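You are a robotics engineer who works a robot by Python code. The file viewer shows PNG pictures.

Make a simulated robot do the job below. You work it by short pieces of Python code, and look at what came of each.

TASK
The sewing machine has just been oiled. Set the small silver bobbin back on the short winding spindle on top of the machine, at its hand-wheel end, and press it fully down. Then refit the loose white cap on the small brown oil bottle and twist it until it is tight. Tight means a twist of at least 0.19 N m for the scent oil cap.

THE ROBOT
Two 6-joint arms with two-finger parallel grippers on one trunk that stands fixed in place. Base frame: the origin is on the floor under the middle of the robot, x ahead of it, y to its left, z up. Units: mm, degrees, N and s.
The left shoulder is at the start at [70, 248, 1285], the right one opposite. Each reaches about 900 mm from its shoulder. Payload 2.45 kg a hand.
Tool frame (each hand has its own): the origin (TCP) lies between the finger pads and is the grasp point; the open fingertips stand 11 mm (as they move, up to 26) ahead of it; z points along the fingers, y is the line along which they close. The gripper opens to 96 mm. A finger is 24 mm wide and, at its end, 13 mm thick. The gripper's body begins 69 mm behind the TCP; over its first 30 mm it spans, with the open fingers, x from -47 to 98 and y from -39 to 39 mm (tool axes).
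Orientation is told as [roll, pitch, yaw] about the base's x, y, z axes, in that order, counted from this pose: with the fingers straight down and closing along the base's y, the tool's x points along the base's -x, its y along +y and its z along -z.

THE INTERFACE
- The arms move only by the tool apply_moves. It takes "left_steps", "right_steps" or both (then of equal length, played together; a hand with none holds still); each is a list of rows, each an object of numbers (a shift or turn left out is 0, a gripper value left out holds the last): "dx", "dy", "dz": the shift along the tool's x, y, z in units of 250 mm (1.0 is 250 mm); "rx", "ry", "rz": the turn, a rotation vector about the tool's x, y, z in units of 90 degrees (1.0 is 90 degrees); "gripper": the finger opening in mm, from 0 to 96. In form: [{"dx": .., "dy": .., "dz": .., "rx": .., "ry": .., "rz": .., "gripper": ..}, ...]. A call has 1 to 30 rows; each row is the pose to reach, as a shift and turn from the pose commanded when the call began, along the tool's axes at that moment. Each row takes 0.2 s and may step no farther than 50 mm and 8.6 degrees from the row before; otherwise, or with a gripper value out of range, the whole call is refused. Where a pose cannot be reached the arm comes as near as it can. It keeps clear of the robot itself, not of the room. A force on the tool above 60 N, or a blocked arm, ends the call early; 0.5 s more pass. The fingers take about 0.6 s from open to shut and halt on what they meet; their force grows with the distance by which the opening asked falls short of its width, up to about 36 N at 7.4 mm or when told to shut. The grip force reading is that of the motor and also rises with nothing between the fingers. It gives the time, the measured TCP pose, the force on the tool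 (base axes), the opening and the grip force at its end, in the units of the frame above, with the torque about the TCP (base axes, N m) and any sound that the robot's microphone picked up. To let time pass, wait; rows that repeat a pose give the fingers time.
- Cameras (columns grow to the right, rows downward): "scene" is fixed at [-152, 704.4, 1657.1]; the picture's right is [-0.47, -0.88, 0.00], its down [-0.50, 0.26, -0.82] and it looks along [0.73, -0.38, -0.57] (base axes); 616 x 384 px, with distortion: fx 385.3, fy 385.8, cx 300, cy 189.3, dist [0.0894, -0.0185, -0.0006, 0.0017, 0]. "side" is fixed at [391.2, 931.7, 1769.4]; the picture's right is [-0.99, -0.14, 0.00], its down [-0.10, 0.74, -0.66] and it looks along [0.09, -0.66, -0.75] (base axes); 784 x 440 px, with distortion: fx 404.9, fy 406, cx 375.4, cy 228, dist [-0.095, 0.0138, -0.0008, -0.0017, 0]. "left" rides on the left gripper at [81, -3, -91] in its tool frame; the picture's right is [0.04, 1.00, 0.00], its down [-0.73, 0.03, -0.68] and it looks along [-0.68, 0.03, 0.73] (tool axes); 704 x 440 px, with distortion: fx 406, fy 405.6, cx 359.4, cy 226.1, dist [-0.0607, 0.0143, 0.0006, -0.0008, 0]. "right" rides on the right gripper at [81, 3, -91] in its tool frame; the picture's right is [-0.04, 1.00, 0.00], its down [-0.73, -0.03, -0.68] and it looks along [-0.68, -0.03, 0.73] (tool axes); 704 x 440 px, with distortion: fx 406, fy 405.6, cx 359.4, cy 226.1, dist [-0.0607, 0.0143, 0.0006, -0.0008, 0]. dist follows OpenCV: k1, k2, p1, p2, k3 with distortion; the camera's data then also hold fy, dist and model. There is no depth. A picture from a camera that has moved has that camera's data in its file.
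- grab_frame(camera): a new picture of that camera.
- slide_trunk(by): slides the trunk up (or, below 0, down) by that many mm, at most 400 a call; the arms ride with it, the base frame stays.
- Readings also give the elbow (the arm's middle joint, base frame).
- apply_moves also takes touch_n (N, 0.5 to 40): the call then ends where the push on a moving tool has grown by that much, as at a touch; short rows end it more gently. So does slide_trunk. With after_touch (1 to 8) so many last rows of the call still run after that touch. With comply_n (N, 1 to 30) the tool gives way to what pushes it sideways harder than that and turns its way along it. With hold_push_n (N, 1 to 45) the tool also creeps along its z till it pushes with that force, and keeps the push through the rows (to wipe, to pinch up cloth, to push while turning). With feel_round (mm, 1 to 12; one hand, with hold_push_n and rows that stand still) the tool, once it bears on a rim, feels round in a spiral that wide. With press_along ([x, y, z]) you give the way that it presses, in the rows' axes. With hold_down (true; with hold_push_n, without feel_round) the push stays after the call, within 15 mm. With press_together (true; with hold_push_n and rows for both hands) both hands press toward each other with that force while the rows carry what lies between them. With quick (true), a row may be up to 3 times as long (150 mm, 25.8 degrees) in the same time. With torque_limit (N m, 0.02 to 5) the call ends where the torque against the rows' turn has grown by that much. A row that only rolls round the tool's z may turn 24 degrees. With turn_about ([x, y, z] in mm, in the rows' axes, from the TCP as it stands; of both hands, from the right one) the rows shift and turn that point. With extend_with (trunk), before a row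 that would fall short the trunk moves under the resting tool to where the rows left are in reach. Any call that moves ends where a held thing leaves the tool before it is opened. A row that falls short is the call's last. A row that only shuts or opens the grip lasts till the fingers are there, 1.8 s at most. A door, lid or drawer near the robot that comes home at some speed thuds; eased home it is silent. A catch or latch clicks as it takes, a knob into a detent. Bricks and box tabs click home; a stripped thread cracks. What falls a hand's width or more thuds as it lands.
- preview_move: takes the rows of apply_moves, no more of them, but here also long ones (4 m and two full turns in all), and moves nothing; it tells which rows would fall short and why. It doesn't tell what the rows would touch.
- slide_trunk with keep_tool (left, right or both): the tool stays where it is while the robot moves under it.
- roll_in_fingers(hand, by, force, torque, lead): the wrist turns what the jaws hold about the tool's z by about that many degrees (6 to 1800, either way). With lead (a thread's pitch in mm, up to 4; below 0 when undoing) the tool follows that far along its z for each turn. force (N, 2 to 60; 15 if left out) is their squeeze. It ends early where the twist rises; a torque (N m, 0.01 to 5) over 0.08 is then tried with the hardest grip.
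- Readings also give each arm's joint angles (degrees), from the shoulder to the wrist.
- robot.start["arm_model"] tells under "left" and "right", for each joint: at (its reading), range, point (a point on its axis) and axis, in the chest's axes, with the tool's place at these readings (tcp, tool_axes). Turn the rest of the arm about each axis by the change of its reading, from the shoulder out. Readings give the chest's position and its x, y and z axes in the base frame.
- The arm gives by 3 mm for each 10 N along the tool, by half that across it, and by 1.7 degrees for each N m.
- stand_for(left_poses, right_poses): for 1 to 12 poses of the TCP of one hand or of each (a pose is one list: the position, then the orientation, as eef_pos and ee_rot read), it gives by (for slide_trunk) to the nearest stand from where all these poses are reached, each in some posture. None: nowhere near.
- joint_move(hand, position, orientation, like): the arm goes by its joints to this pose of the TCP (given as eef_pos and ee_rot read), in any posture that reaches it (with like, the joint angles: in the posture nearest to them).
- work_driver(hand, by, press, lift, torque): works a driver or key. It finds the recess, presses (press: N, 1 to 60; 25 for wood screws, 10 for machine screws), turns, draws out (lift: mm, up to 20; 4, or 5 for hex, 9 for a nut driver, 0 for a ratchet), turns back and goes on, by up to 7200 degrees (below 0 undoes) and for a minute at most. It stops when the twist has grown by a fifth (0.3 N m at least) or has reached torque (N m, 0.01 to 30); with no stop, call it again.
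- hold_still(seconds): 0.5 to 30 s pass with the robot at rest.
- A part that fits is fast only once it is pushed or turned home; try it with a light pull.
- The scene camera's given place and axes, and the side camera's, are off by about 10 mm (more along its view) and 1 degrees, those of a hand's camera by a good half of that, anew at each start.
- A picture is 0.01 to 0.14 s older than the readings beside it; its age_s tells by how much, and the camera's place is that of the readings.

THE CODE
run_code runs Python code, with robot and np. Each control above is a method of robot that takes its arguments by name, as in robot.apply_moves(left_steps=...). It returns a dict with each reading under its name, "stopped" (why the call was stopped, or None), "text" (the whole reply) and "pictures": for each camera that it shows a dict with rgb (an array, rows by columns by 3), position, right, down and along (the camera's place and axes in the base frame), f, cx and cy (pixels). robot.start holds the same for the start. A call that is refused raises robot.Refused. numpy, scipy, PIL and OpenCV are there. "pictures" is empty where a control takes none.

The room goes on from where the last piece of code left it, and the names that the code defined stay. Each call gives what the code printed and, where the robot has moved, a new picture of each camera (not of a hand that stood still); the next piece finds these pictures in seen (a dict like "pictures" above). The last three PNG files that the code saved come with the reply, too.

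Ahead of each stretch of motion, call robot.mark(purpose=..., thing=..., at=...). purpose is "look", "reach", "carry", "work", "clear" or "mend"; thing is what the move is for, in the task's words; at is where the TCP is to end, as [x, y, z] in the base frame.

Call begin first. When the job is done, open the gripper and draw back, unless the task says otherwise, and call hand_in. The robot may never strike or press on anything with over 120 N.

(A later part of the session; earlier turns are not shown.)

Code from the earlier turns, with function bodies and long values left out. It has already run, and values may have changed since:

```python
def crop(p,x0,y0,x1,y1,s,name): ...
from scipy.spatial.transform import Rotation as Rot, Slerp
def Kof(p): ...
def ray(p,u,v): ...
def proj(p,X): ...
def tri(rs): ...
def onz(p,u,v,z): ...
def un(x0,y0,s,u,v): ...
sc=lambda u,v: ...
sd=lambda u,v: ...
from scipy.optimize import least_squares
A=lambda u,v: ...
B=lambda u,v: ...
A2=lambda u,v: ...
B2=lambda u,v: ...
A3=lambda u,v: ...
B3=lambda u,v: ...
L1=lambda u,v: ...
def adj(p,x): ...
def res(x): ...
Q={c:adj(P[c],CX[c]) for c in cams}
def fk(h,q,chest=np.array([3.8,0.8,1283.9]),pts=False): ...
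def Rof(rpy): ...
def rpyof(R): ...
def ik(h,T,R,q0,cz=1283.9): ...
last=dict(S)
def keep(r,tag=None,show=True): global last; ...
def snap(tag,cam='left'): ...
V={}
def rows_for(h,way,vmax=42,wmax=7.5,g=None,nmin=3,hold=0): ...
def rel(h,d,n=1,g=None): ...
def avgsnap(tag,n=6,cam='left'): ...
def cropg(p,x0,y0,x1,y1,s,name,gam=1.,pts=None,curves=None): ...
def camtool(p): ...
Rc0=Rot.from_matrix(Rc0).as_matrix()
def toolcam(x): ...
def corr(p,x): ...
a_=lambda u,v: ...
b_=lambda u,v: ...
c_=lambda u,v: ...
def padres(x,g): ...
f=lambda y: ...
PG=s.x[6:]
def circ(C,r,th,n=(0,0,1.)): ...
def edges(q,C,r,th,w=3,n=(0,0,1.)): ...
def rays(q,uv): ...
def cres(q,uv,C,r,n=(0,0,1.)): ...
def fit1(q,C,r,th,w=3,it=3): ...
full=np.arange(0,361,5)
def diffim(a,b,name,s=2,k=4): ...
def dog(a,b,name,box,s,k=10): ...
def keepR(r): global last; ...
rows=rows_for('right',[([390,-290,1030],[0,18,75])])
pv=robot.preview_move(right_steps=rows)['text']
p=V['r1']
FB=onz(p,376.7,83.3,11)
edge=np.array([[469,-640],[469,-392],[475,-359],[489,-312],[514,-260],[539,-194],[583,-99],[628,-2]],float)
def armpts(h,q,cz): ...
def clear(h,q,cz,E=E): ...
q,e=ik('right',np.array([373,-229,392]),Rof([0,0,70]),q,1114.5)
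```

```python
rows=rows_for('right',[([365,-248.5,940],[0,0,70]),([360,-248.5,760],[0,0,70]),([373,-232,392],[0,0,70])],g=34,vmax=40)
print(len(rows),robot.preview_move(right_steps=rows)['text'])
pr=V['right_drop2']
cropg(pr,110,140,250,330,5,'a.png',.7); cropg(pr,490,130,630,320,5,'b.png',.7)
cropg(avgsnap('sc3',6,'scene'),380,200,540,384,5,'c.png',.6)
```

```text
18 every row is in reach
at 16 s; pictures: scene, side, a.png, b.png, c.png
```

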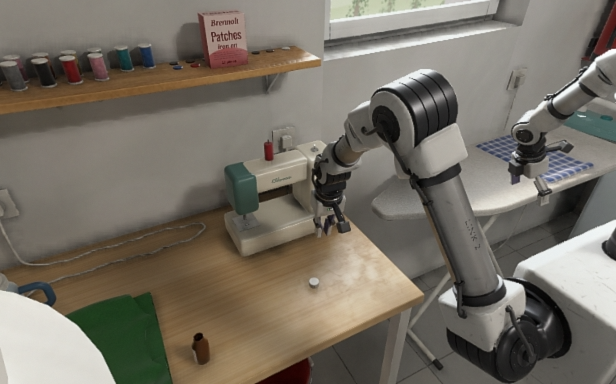

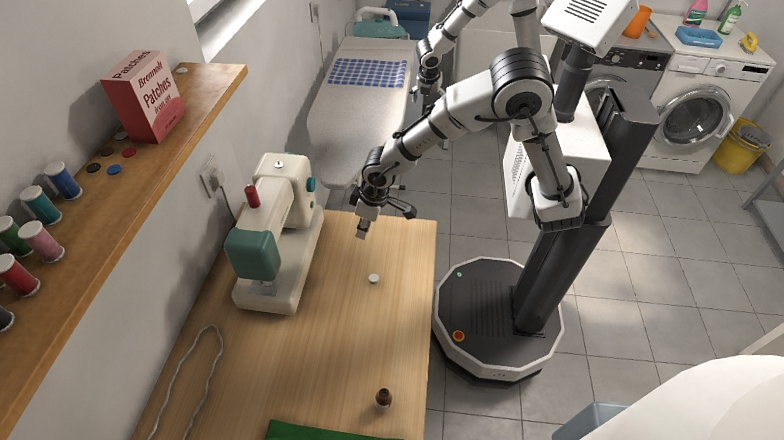

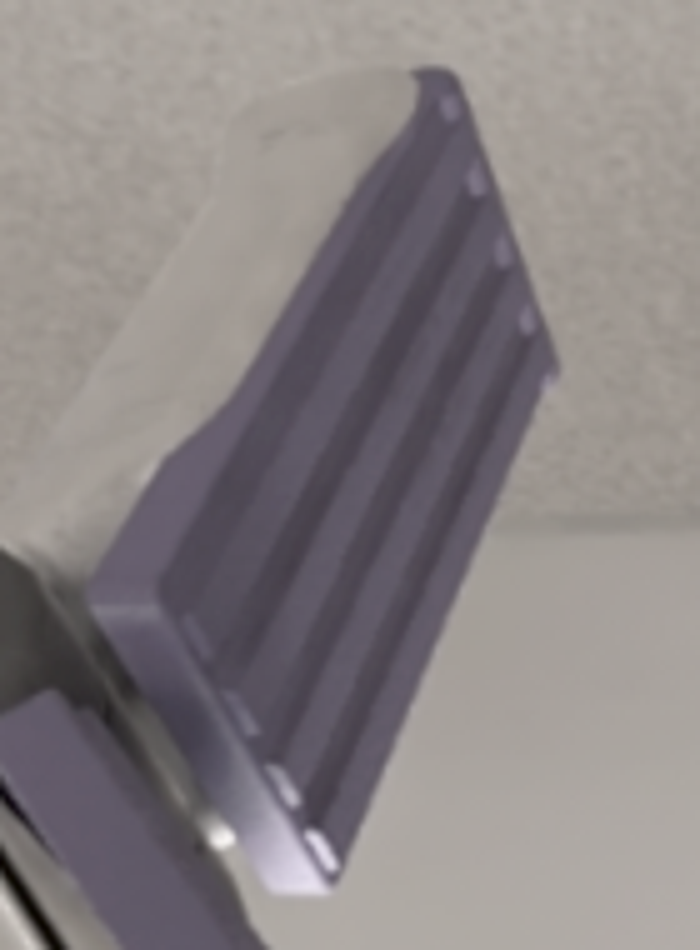

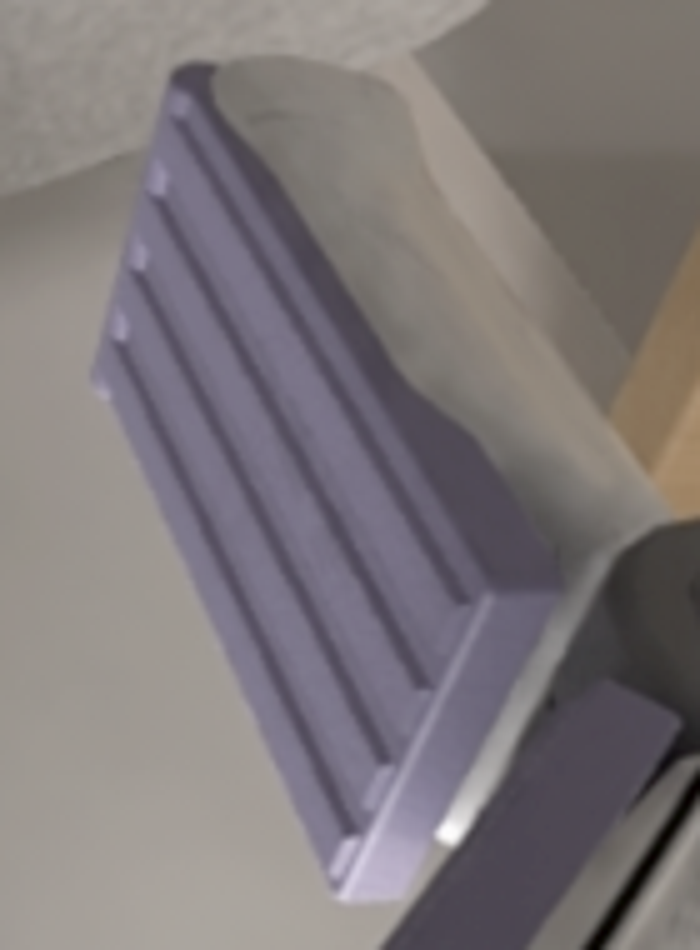

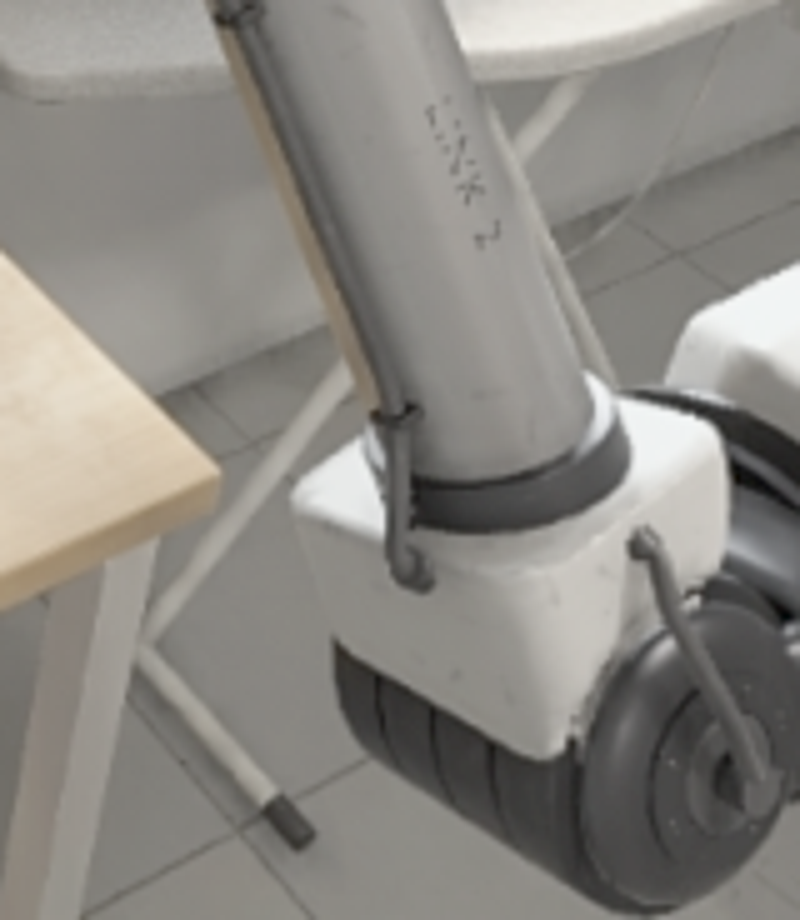

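```python
robot.mark(purpose='mend',thing='dropped small silver bobbin',at=[373,-229,26])
r=keepR(robot.apply_moves(right_steps=rows))
def snapR(tag,n=6):
    p=avgsnap(tag,n,'right'); p['T']=np.array(last['right_eef_pos']); p['rpy']=np.array(last['right_ee_rot']); p['w']=last['right_width']; return p
p=snapR('r2'); print(camtool(p)[0],np.round(camtool(p)[1],4).tolist())
cropg(p,240,110,480,300,5,'a.png',.7)
```

```text
t: 18.0
right_eef_pos: [363.2, -249.6, 876.8]
right_ee_rot: [-0.1, 0.0, 70.3]
right_contact_force: [0.4, -0.3, -0.2]
right_moment: [-0.01, -0.03, 0.02]
right_width: 33.8
right_finger_force: 0.0
right_joint angles: [142.7, 0.5, 0.0, 141.7, -30.6, -0.9, -40.0]
right_elbow: [324.2, -252.4, 1392.9]
right hand out of reach, approached as far as the arm can: row 6 (row 6: the arm can't take that pose from this posture; short by 36.0 mm and 0.0 degrees)
right joints allow a turn about the tool's z of: [230.0, -180.0]
trunk travel left (down, up): [-598.0, 242.0]
chest position: [2.9, 0.6, 1114.6]
[ 80.93   2.2  -89.1 ] [[-0.0429, -0.733, -0.6788], [0.9991, -0.0304, -0.0304], [0.0018, -0.6795, 0.7337]]
at 18 s; pictures: scene, right, side, a.png
```

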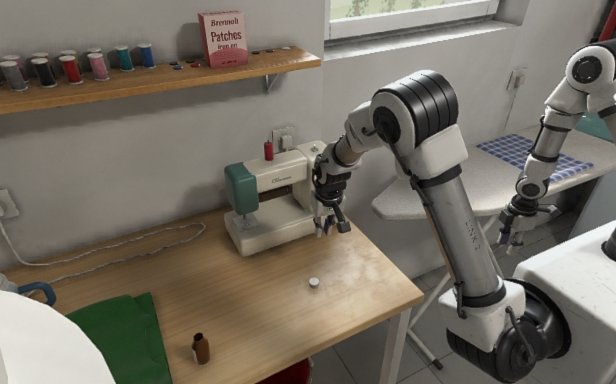

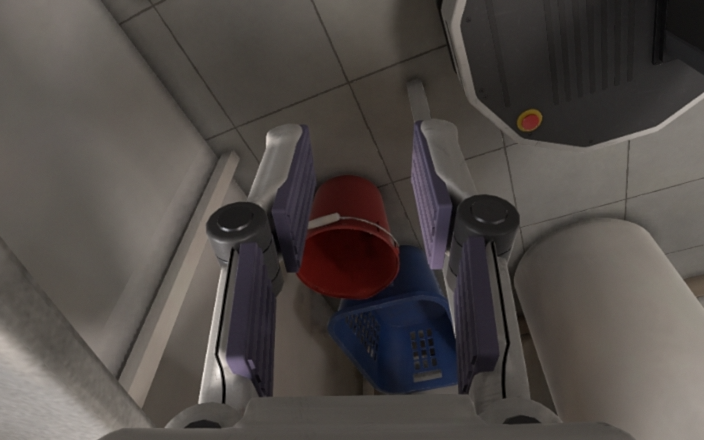

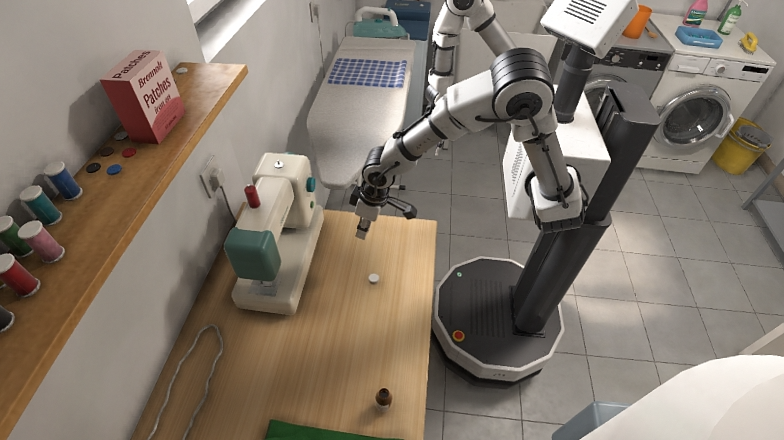

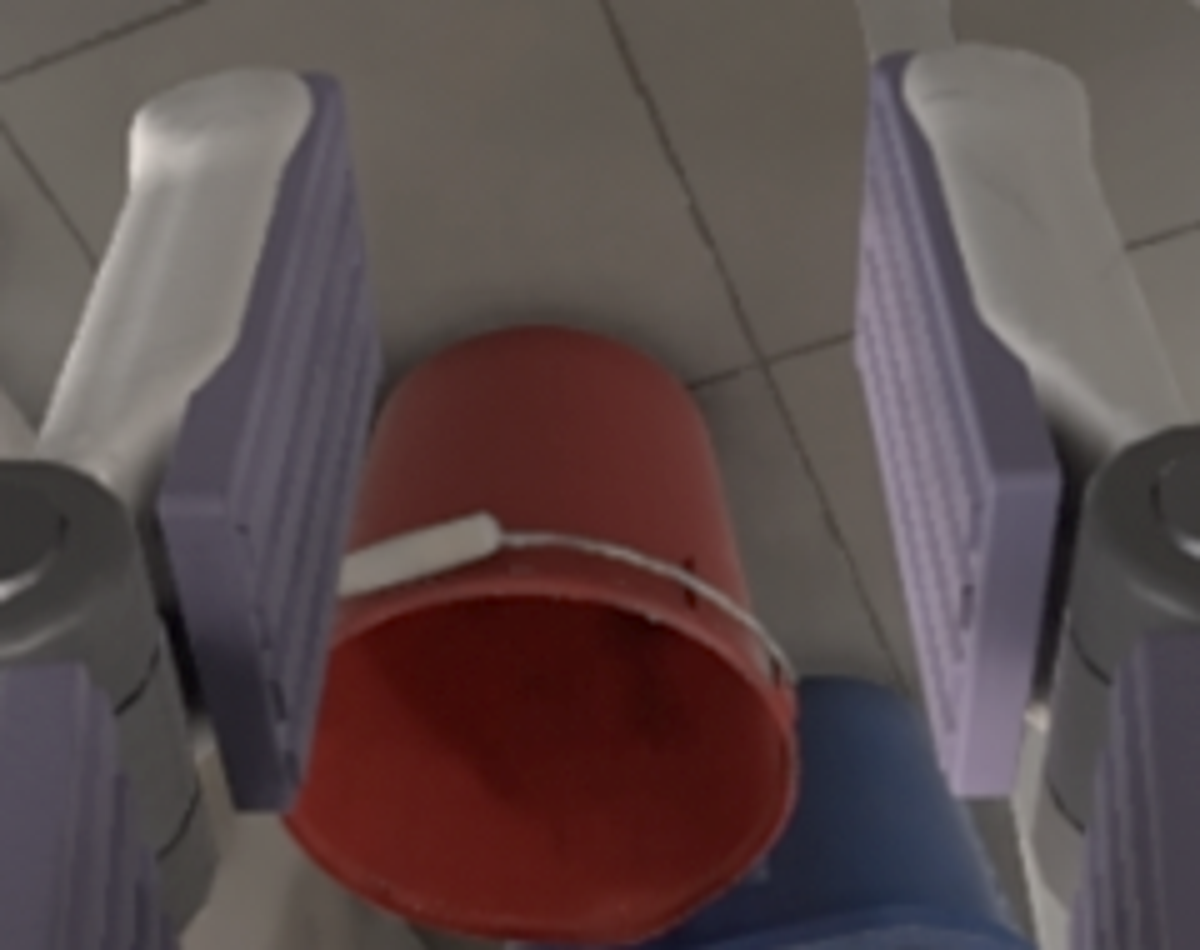

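```python
q,e=ik('right',np.array([360,-246,700]),Rof([0,0,70]),[110,0,0,128,0,18,-70],1114.5); print(q,e)
r=keepR(robot.joint_move(hand='right',position=[360,-246,700],orientation=[0,0,70],like=[float(v) for v in q]))
if not r['stopped'] and abs(r['right_joint angles'][4])<30 and r['right_joint angles'][5]>8:
    rows=rows_for('right',[([373,-232,392],[0,0,70])],vmax=40)
    pv=robot.preview_move(right_steps=rows)['text'];print(pv)
    if 'every row' in pv: r=keepR(robot.apply_moves(right_steps=rows))
```

```text
[109.17  -0.41   0.   128.73  -0.4   19.35 -69.24] 0.0
t: 19.6
right_eef_pos: [360.0, -246.8, 699.1]
right_ee_rot: [-0.1, 0.1, 70.0]
right_contact_force: [-0.3, -0.1, 0.0]
right_moment: [0.0, -0.04, 0.0]
right_width: 33.8
right_finger_force: 0.0
right_joint angles: [109.5, -0.5, 0.0, 129.7, -0.3, 20.5, -69.2]
right_elbow: [432.5, -243.6, 1210.0]
trunk travel left (down, up): [-598.0, 242.0]
chest position: [3.3, 1.0, 1114.6]
every row is in reach
t: 22.6
right_eef_pos: [374.2, -230.8, 395.0]
right_ee_rot: [-0.1, 0.2, 70.0]
right_contact_force: [0.4, -0.2, 0.3]
right_moment: [0.0, 0.01, -0.01]
right_width: 33.8
right_finger_force: 0.1
right_joint angles: [62.9, -1.9, 0.0, 71.8, 5.9, 9.3, -74.1]
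right_elbow: [390.7, -235.0, 914.1]
right joints allow a turn about the tool's z of: [250.0, -100.0]
trunk travel left (down, up): [-598.0, 242.0]
chest position: [3.3, 0.8, 1114.6]
at 23 s; pictures: scene, right, side
```

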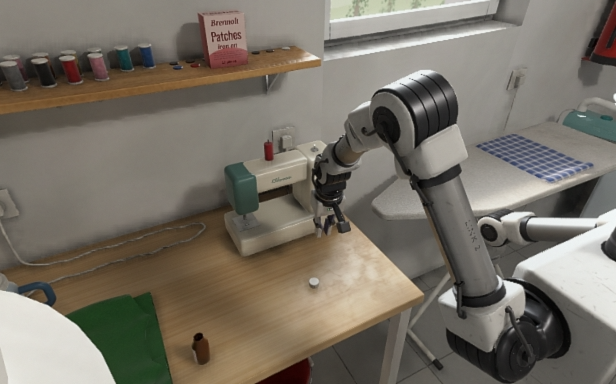

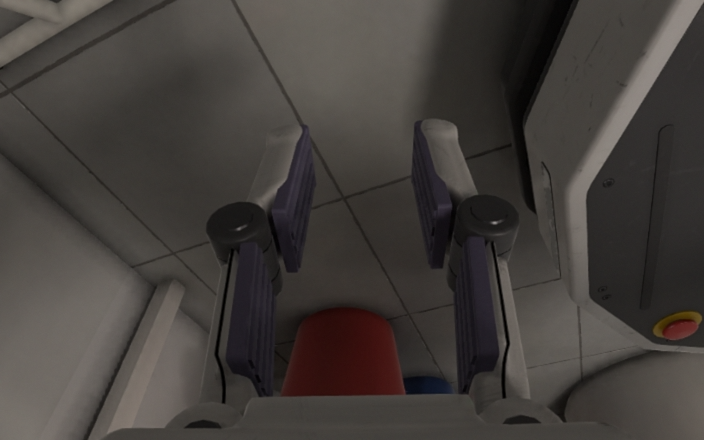

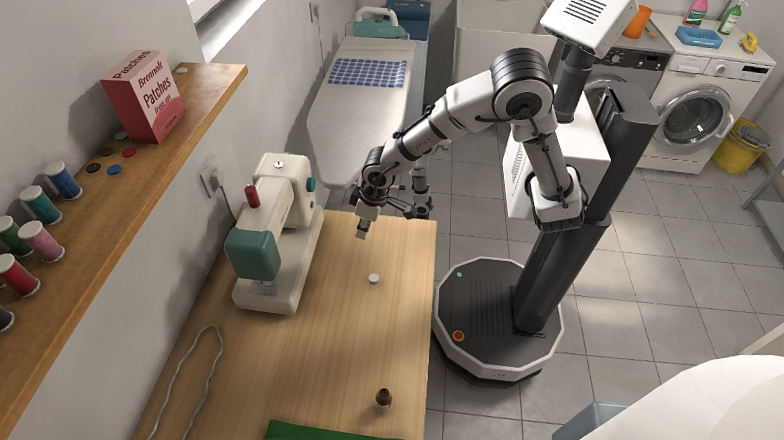

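```python
r=robot.slide_trunk(by=-315,keep_tool='left'); keepR(r); print(r['left_eef_pos'],r['left_joint angles'])
p=snapR('r3'); print(camtool(p)[0])
# right camera mount from its pads
RcR=Rot.from_matrix(np.diag([1,-1,1])@Rc0@np.diag([-1,1,1])).as_matrix(); cR=np.array([80.7,3.2,-90.5])
def toolcamR(x):
    Rc=Rot.from_rotvec(np.radians(x[3:6])).as_matrix()@RcR; q={k:V['v2'][k] for k in ('f','fy','cx','cy','dist')}
    q.update(position=cR+x[:3],right=Rc[:,0],down=Rc[:,1],along=Rc[:,2]); return q
def corrR(p,x):
    Rcam=np.array([p['right'],p['down'],p['along']]).T; R=Rcam@RcR.T
    Rc=R@Rot.from_rotvec(np.radians(x[3:6])).as_matrix()@RcR; q=dict(p)
    q.update(position=np.array(p['position'])+R@x[:3],right=Rc[:,0],down=Rc[:,1],along=Rc[:,2]); return q
ar=lambda u,v:un(240,110,5,u,v); br=lambda u,v:un(110,140,5,u,v); cr=lambda u,v:un(490,130,5,u,v)
padR=[(0,-1,1,1,br(456,68)),(0,-1,-1,1,br(562,375)),(0,-1,1,0,br(157,604)),(0,-1,-1,0,br(333,895)),
     (0,1,1,1,cr(174,64)),(0,1,-1,1,cr(91,383)),(0,1,1,0,cr(487,594)),(0,1,-1,0,cr(338,902)),
     (1,-1,1,1,ar(339,72)),(1,-1,-1,1,ar(384,370)),(1,-1,1,0,ar(226,503)),(1,-1,-1,0,ar(291,810)),
     (1,1,1,1,ar(875,56)),(1,1,-1,1,ar(853,354)),(1,1,1,0,ar(994,474)),(1,1,-1,0,ar(955,797))]
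def fR(x):
    a,b,L,z0,z1,dy,dy2,dy3=PG; q=toolcamR(x); r=[]
    for i,sy,sx,tip,uv in padR:
        X=[sx*(a if tip else b),sy*([96,33.8+dy3][i]/2+(dy if tip else dy2)),[z0,z1+.1][i]-(0 if tip else L)]
        r+=list((proj(q,X)[0]-uv)/.8)
    return np.r_[r,x[:3]/4,x[3:]/.45]
s=least_squares(fR,np.zeros(6)); XR=s.x; print(s.cost,XR)
print(onz(corrR(V['r1'],XR),376.7,83.3,11))
cropg(p,280,0,460,140,6,'a.png',.6)
```

```text
t: 26.0
right_eef_pos: [374.4, -232.0, 209.3]
right_ee_rot: [-0.1, 0.1, 70.0]
right_contact_force: [-0.2, 0.4, 0.8]
right_moment: [-0.02, -0.02, 0.01]
right_width: 33.8
right_finger_force: 0.0
right_joint angles: [63.0, -1.9, 0.0, 71.9, 5.9, 9.2, -74.1]
right_elbow: [391.6, -234.2, 733.3]
trunk travel left (down, up): [-413.0, 427.0]
chest position: [4.1, 0.7, 927.2]
[520.6, 289.4, 1024.0] [169.7, 7.6, 0.0, 96.8, -5.7, -60.7, -9.6]
[ 81.37   1.36 -90.16]
21.47236466802145 [-4.59 -0.92 -0.94  0.15 -0.31  0.07]
[ 379.6  -219.26   11.  ]
at 26 s; pictures: scene, right, side, a.png
```

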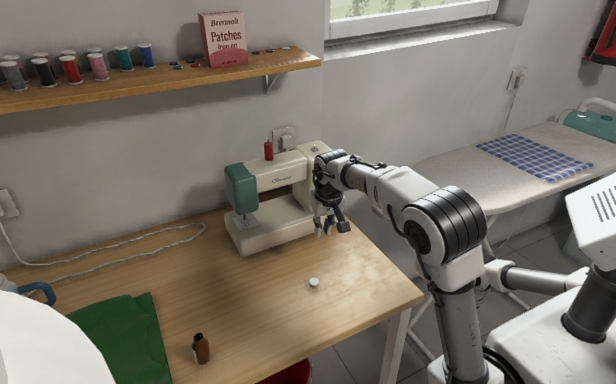

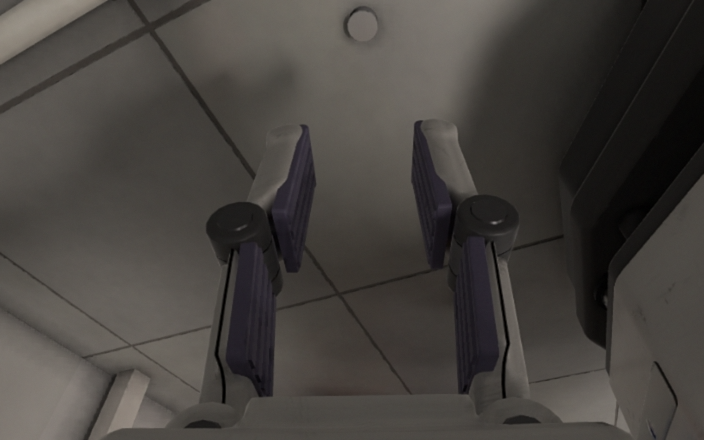

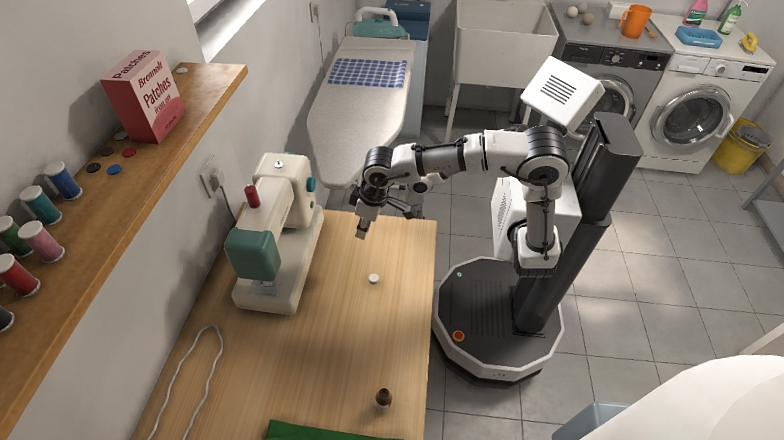

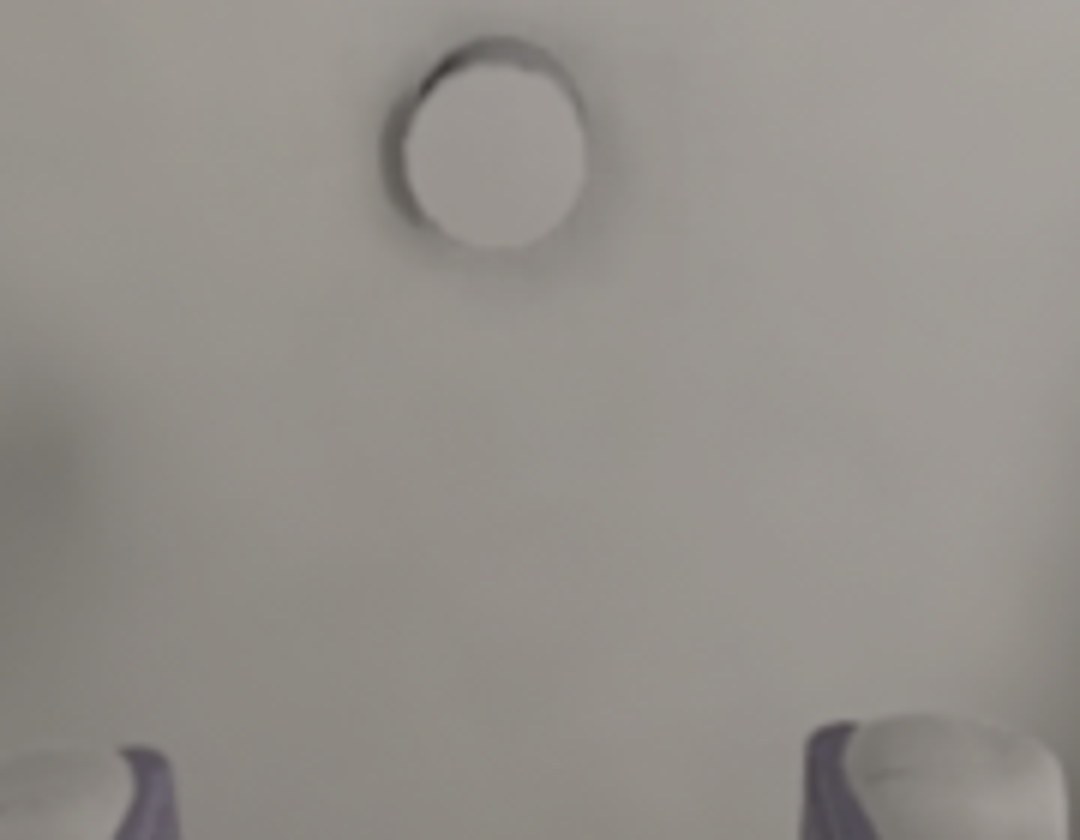

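```python
qr=corrR(V['r3'],XR)
g3r=fit1(qr,onz(qr,*un(280,0,6,496,157),11.7),10.3,full,2); print(g3r[0],g3r[1],g3r[3])
FB=g3r[0]
print(ik('left',np.array([552,270,1135]),Rof([0,-5,-8]),last['left_joint angles'],927))
tgt=FB+3*np.array([np.cos(np.radians(70)),np.sin(np.radians(70)),0])
rl=rows_for('left',[([552,270,1135],[0,-5,-8])],nmin=5); rr=rows_for('right',[([tgt[0],tgt[1],209],[0,0,70])],nmin=len(rl))
pv=robot.preview_move(left_steps=rl,right_steps=rr)['text'];print(pv,len(rl),len(rr),tgt)
if 'every row' in pv:
    robot.mark(purpose='mend',thing='dropped small silver bobbin',at=[float(tgt[0]),float(tgt[1]),26])
    r=robot.apply_moves(left_steps=rl,right_steps=rr); keepR(r); print(r['left_eef_pos'],r['left_joint angles'])
    if r['left_eef_pos'][2]>1125:
        r=robot.slide_trunk(by=-155); keepR(r); print(r['left_eef_pos'])
        p=snapR('r4'); print(camtool(p)[0]); cropg(p,280,60,460,200,6,'a.png',.6)
```

```text
[ 379.41 -225.45   11.7 ] 9.974339777318043 0.13479613963023318
(array([159.2 ,   2.44,   0.  ,  61.61,  -1.51, -92.84,  -9.1 ]), 0.0)
every row is in reach 5 5 [ 380.43 -222.63   11.7 ]
t: 27.6
right_eef_pos: [380.1, -221.2, 207.4]
right_ee_rot: [0.5, 0.0, 69.9]
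right_contact_force: [-0.1, 0.0, -0.8]
right_moment: [0.05, -0.03, 0.0]
right_width: 33.8
right_finger_force: 0.1
right_joint angles: [62.8, -2.9, 0.0, 70.3, 9.3, 7.4, -76.5]
right_elbow: [392.2, -228.4, 727.8]
right joints allow a turn about the tool's z of: [250.0, -100.0]
trunk travel left (down, up): [-413.0, 427.0]
chest position: [4.3, 0.6, 927.2]
[551.8, 269.7, 1134.8] [160.4, 2.6, 0.0, 62.9, -1.7, -92.4, -9.0]
t: 30.1
right_eef_pos: [379.1, -220.1, 53.1]
right_ee_rot: [0.5, 0.0, 69.9]
right_contact_force: [-1.1, -0.1, -0.7]
right_moment: [-0.03, -0.03, -0.01]
right_width: 33.8
right_finger_force: 0.1
right_joint angles: [62.8, -3.0, 0.0, 70.3, 9.6, 7.3, -76.7]
right_elbow: [390.1, -229.9, 574.3]
trunk travel left (down, up): [-258.0, 582.0]
chest position: [3.6, -0.8, 771.5]
[552.3, 269.8, 979.8]
[ 81.16   0.25 -89.  ]
at 30 s; pictures: scene, right, left, side, a.png
```

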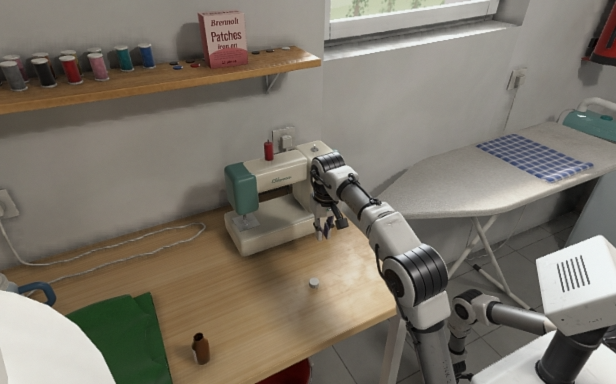

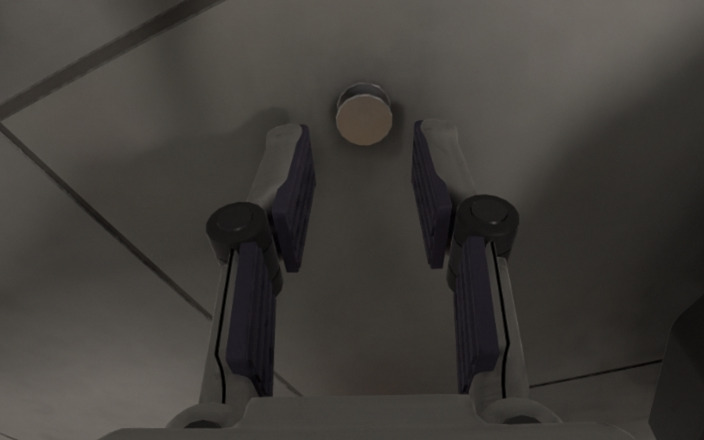

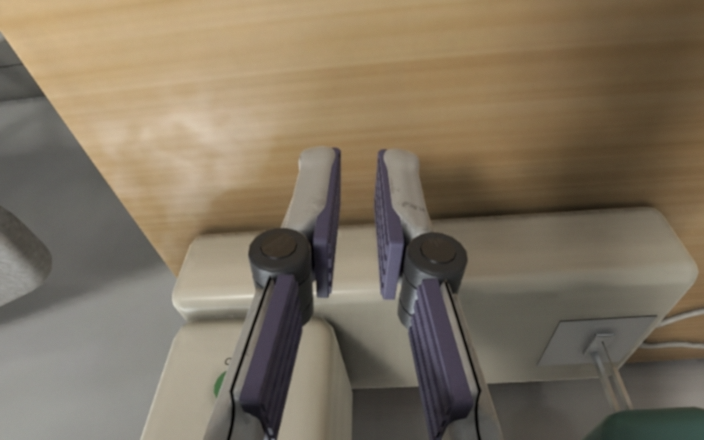

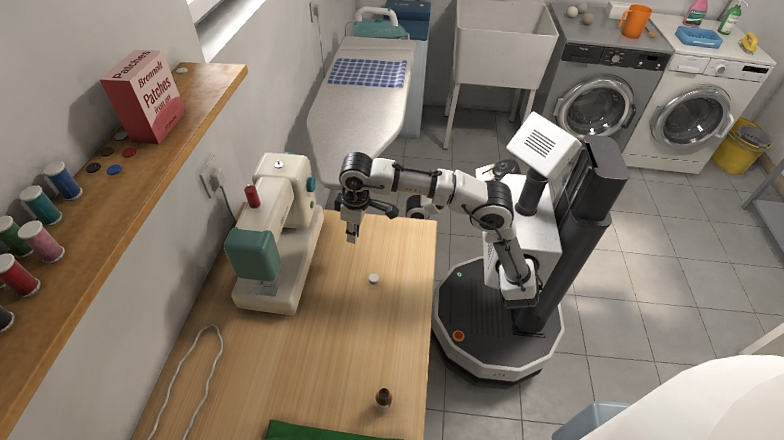

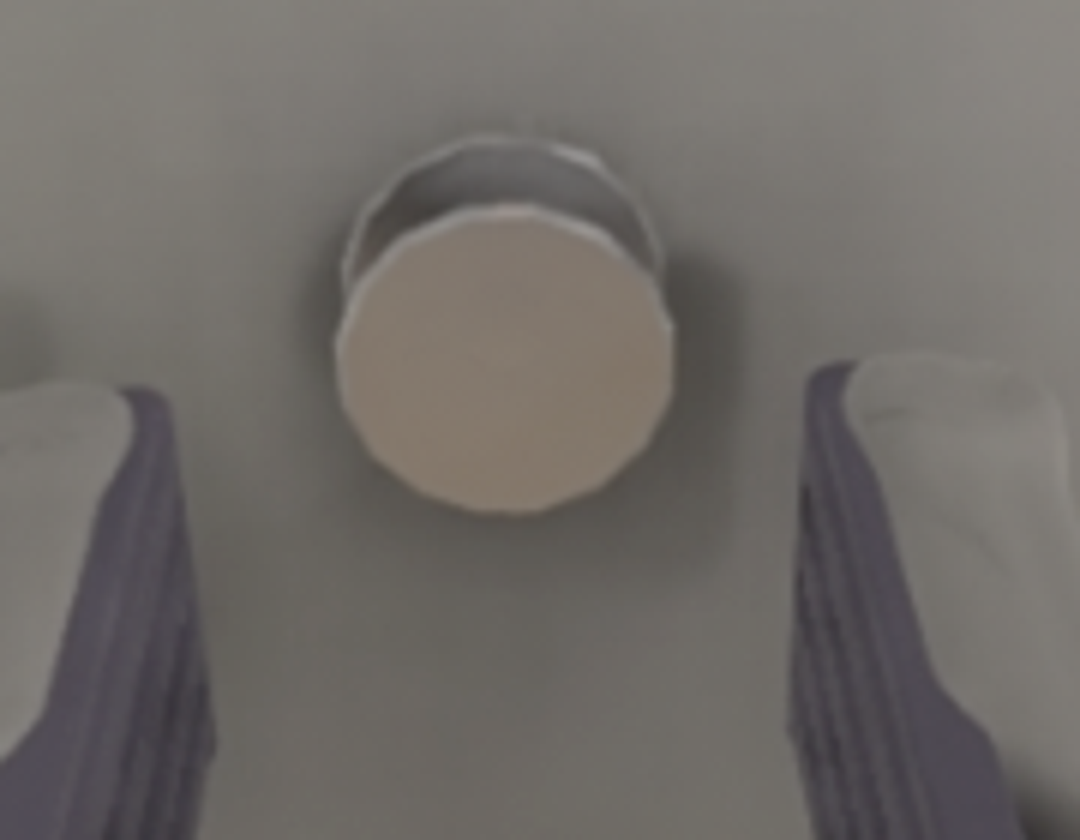

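```python
qr=corrR(V['r4'],XR)
g4r=fit1(qr,onz(qr,*un(280,60,6,507,363),11.7),10.1,np.arange(-40,181,5),2); print(g4r[0],g4r[1],g4r[3])
def totool(q,X,x,right=False):
    tc=(toolcamR if right else toolcam)(x); Rw=np.array([q['right'],q['down'],q['along']]).T; Rt=np.array([tc['right'],tc['down'],tc['along']]).T
    return tc['position']+Rt@Rw.T@(np.array(X)-q['position'])
bt=totool(qr,g4r[0],XR,True); print('in tool',bt)
if abs(bt[1])<2.5 and -1<bt[0]<6.5:
    r=keepR(robot.slide_trunk(by=-31,touch_n=4))
    p=snapR('r5'); cropg(p,280,80,460,220,6,'a.png',.6)
```

```text
[ 379.23 -225.92   11.7 ] 10.087126401931648 0.07182069297971405
in tool [ 4.99  0.82 39.91]
t: 32.5
right_eef_pos: [379.5, -222.8, 27.0]
right_ee_rot: [0.5, 0.0, 70.0]
right_contact_force: [0.6, 0.1, 0.2]
right_moment: [0.01, 0.01, 0.0]
right_width: 33.8
right_finger_force: 0.1
right_joint angles: [63.2, -3.0, 0.0, 70.9, 9.2, 7.6, -76.4]
right_elbow: [390.7, -228.8, 545.9]
trunk travel left (down, up): [-230.0, 610.0]
chest position: [3.0, -0.2, 744.0]
stopped: the force on the tool changed by as much as was asked; the commanded pose is now the measured one
at 33 s; pictures: scene, right, left, side, a.png
```

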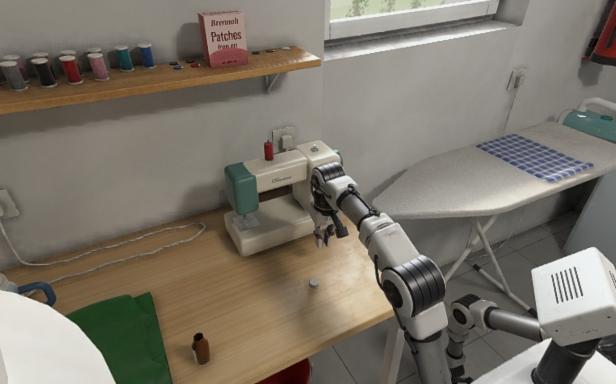

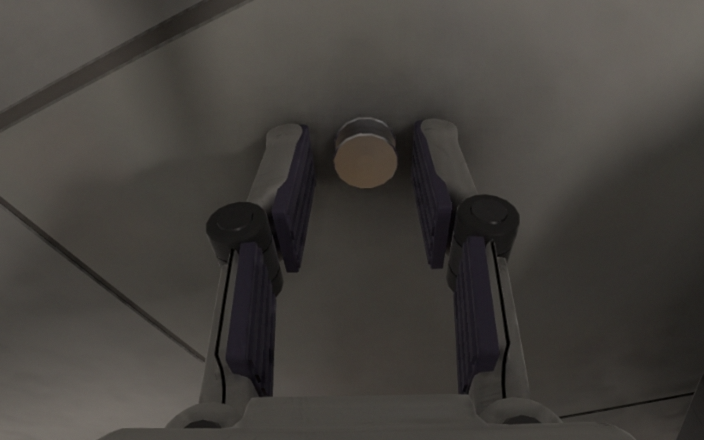

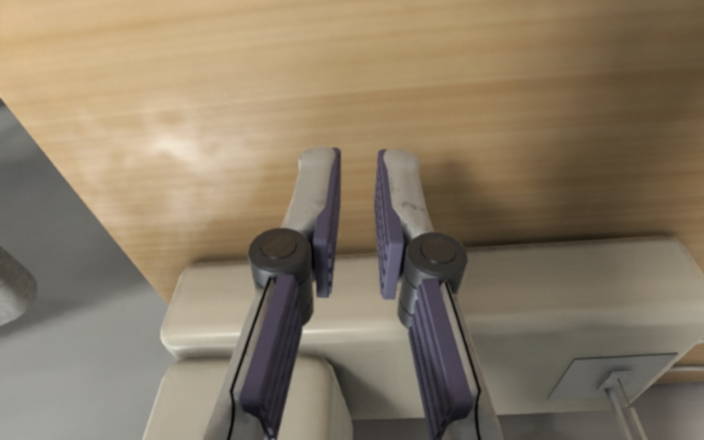

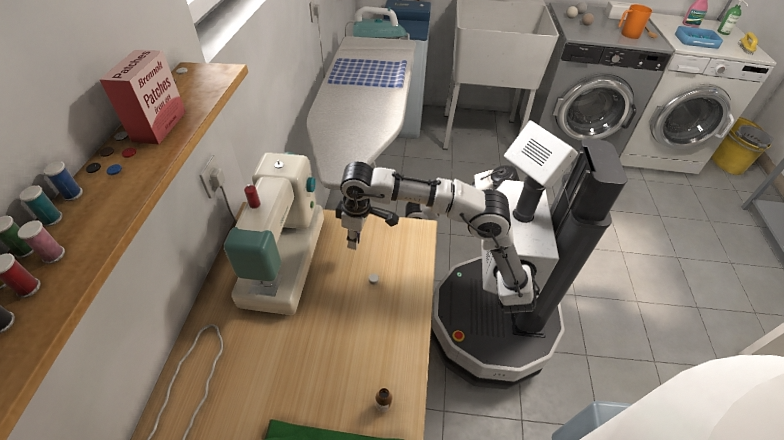

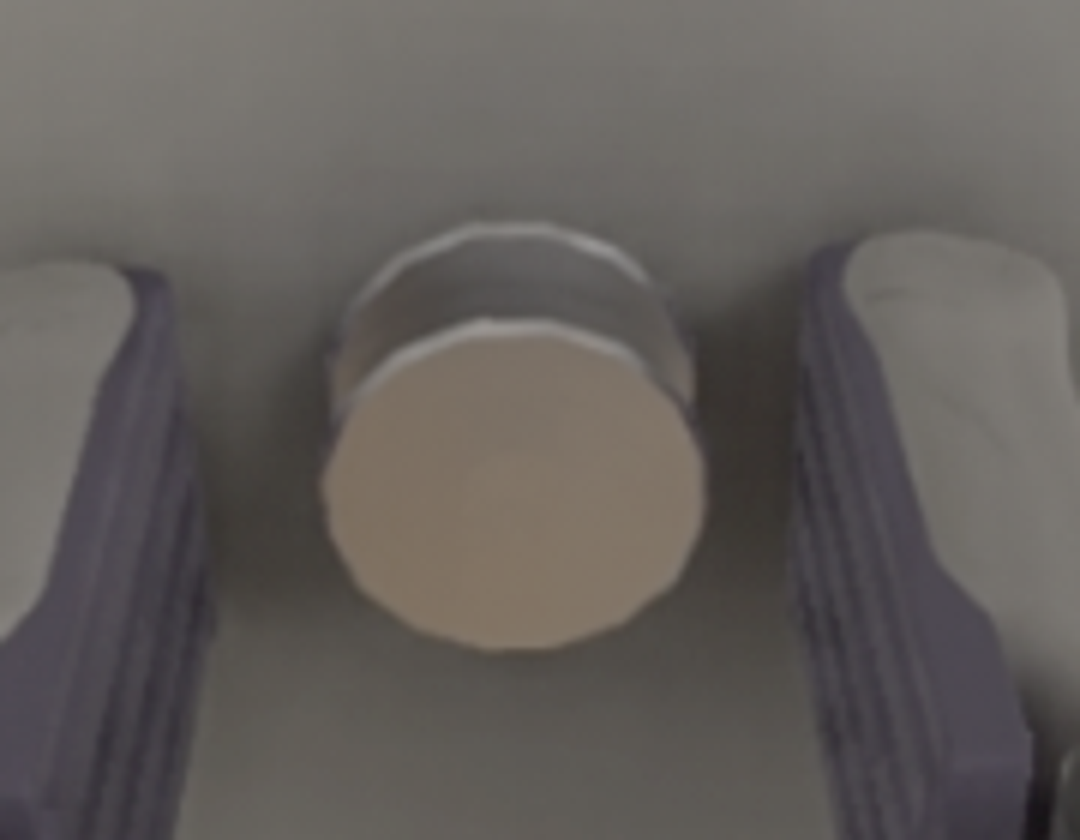

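```python
row=dict(dx=1.0/250,dy=0.6/250,dz=1.3/250,gripper=25)
r=keepR(robot.apply_moves(right_steps=[row,row,row]))
p=snapR('r6'); cropg(p,300,100,430,210,9,'a.png',.6)
```

```text
t: 33.2
right_eef_pos: [378.9, -221.6, 26.4]
right_ee_rot: [0.2, 0.0, 70.0]
right_contact_force: [0.8, -0.2, 5.3]
right_mean force: [0.24, 0.1, 4.65]
right_moment: [0.01, -0.13, -0.01]
right_width: 25.1
right_finger_force: 0.0
right_joint angles: [63.1, -3.0, 0.0, 71.0, 9.3, 7.9, -76.5]
right_elbow: [390.7, -228.8, 545.9]
right joints allow a turn about the tool's z of: [250.0, -100.0]
trunk travel left (down, up): [-230.0, 610.0]
chest position: [2.8, -0.0, 744.1]
at 33 s; pictures: scene, right, side, a.png
```

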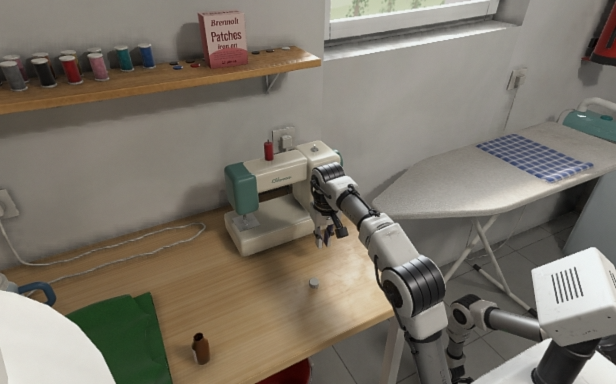

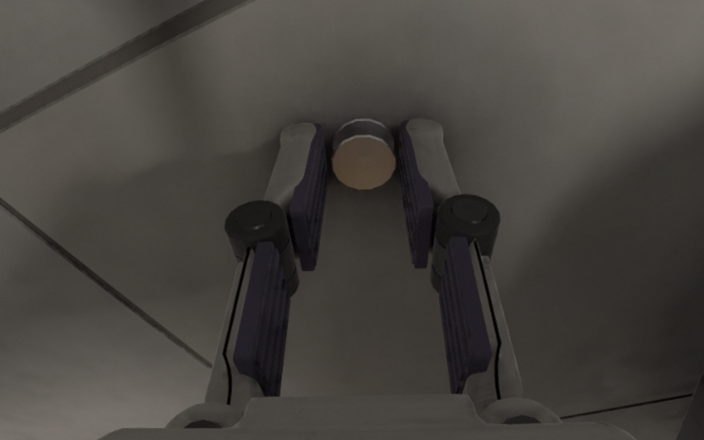

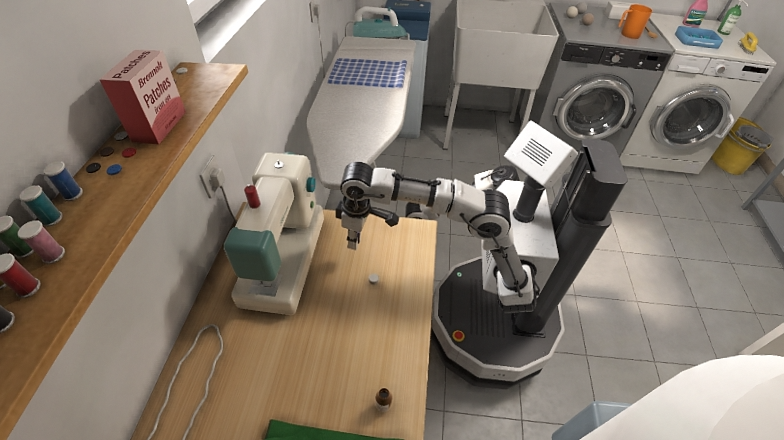

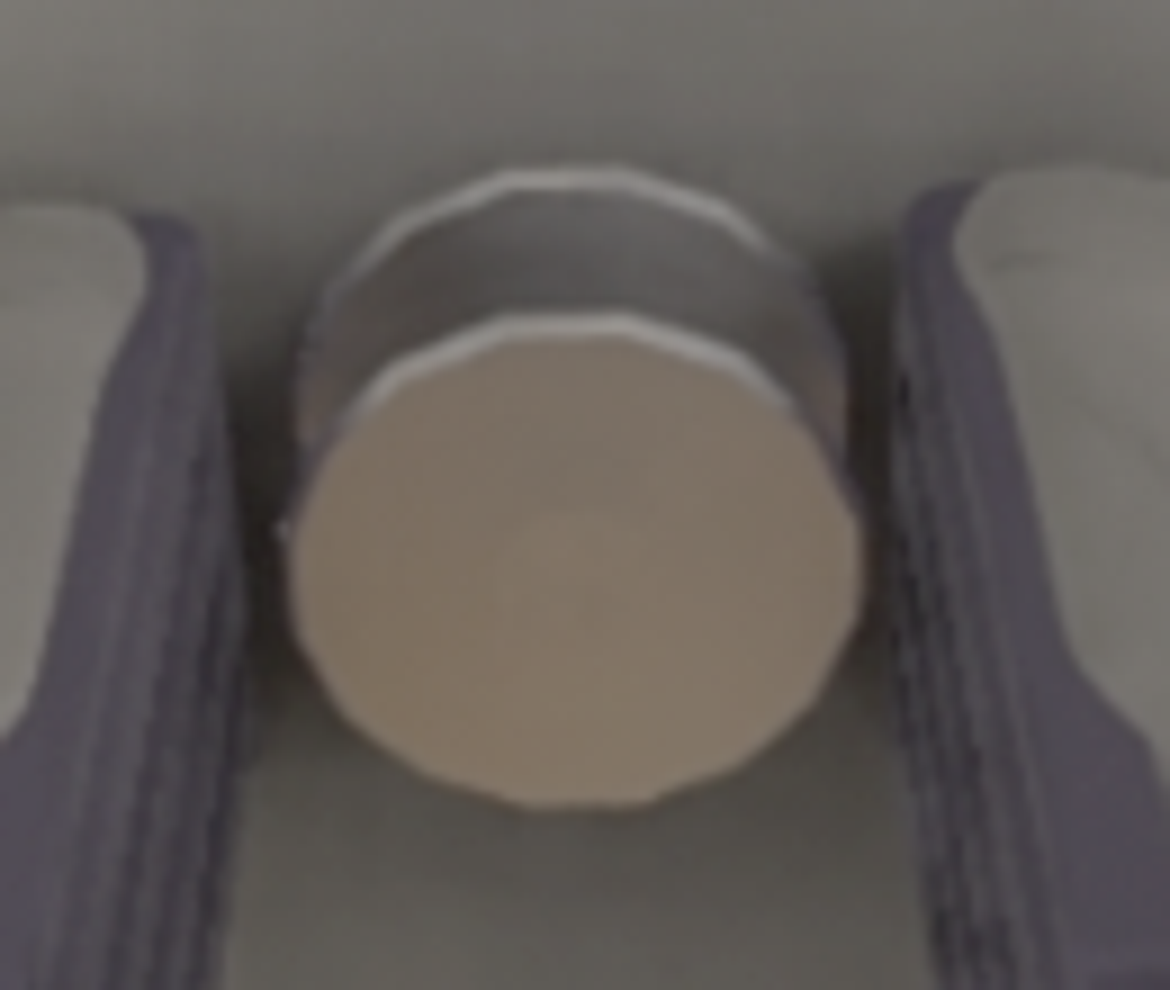

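```python
r=keepR(robot.apply_moves(right_steps=[dict(gripper=18.5)]*2))
p=snapR('r7'); cropg(p,300,100,430,210,7,'a.png',.6)
r=keepR(robot.apply_moves(right_steps=[dict(dz=-2.5/250),dict(dz=-5.5/250)]))
p=snapR('r8'); cropg(p,300,100,430,210,7,'b.png',.6)
r=keepR(robot.hold_still(seconds=2))
p=snapR('r9'); cropg(p,300,100,430,210,7,'c.png',.6)
```

```text
t: 34.0
right_eef_pos: [378.3, -222.5, 26.2]
right_ee_rot: [0.2, 0.1, 70.0]
right_contact_force: [0.1, -0.2, 5.0]
right_mean force: [0.05, 0.59, 5.6]
right_moment: [-0.01, -0.1, 0.01]
right_width: 20.3
right_finger_force: 6.2
right_joint angles: [63.1, -3.0, 0.0, 71.2, 9.5, 8.2, -76.6]
right_elbow: [390.7, -228.8, 545.9]
right joints allow a turn about the tool's z of: [250.0, -100.0]
trunk travel left (down, up): [-230.0, 610.0]
chest position: [2.7, -0.0, 744.1]
t: 34.7
right_eef_pos: [377.7, -222.6, 29.2]
right_ee_rot: [0.3, 0.1, 69.9]
right_contact_force: [-0.2, 0.6, 0.3]
right_moment: [-0.01, 0.01, 0.02]
right_width: 20.3
right_finger_force: 6.1
right_joint angles: [63.8, -2.9, 0.0, 72.3, 8.4, 8.4, -75.7]
right_elbow: [394.2, -229.9, 552.1]
right joints allow a turn about the tool's z of: [250.0, -100.0]
trunk travel left (down, up): [-230.0, 610.0]
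chest position: [3.0, -0.1, 744.0]
t: 36.7
right_eef_pos: [377.9, -222.7, 29.2]
right_ee_rot: [0.3, 0.1, 70.0]
right_contact_force: [-0.3, 0.2, 0.2]
right_mean force: [-0.12, -0.13, -0.1]
right_moment: [0.05, -0.01, -0.02]
right_width: 20.3
right_finger_force: 6.5
right_joint angles: [63.8, -2.9, 0.0, 72.3, 8.5, 8.4, -75.7]
right_elbow: [394.2, -229.9, 552.1]
trunk travel left (down, up): [-230.0, 610.0]
chest position: [3.0, -0.1, 744.0]
at 37 s; pictures: scene, right, side, a.png, b.png, c.png
```

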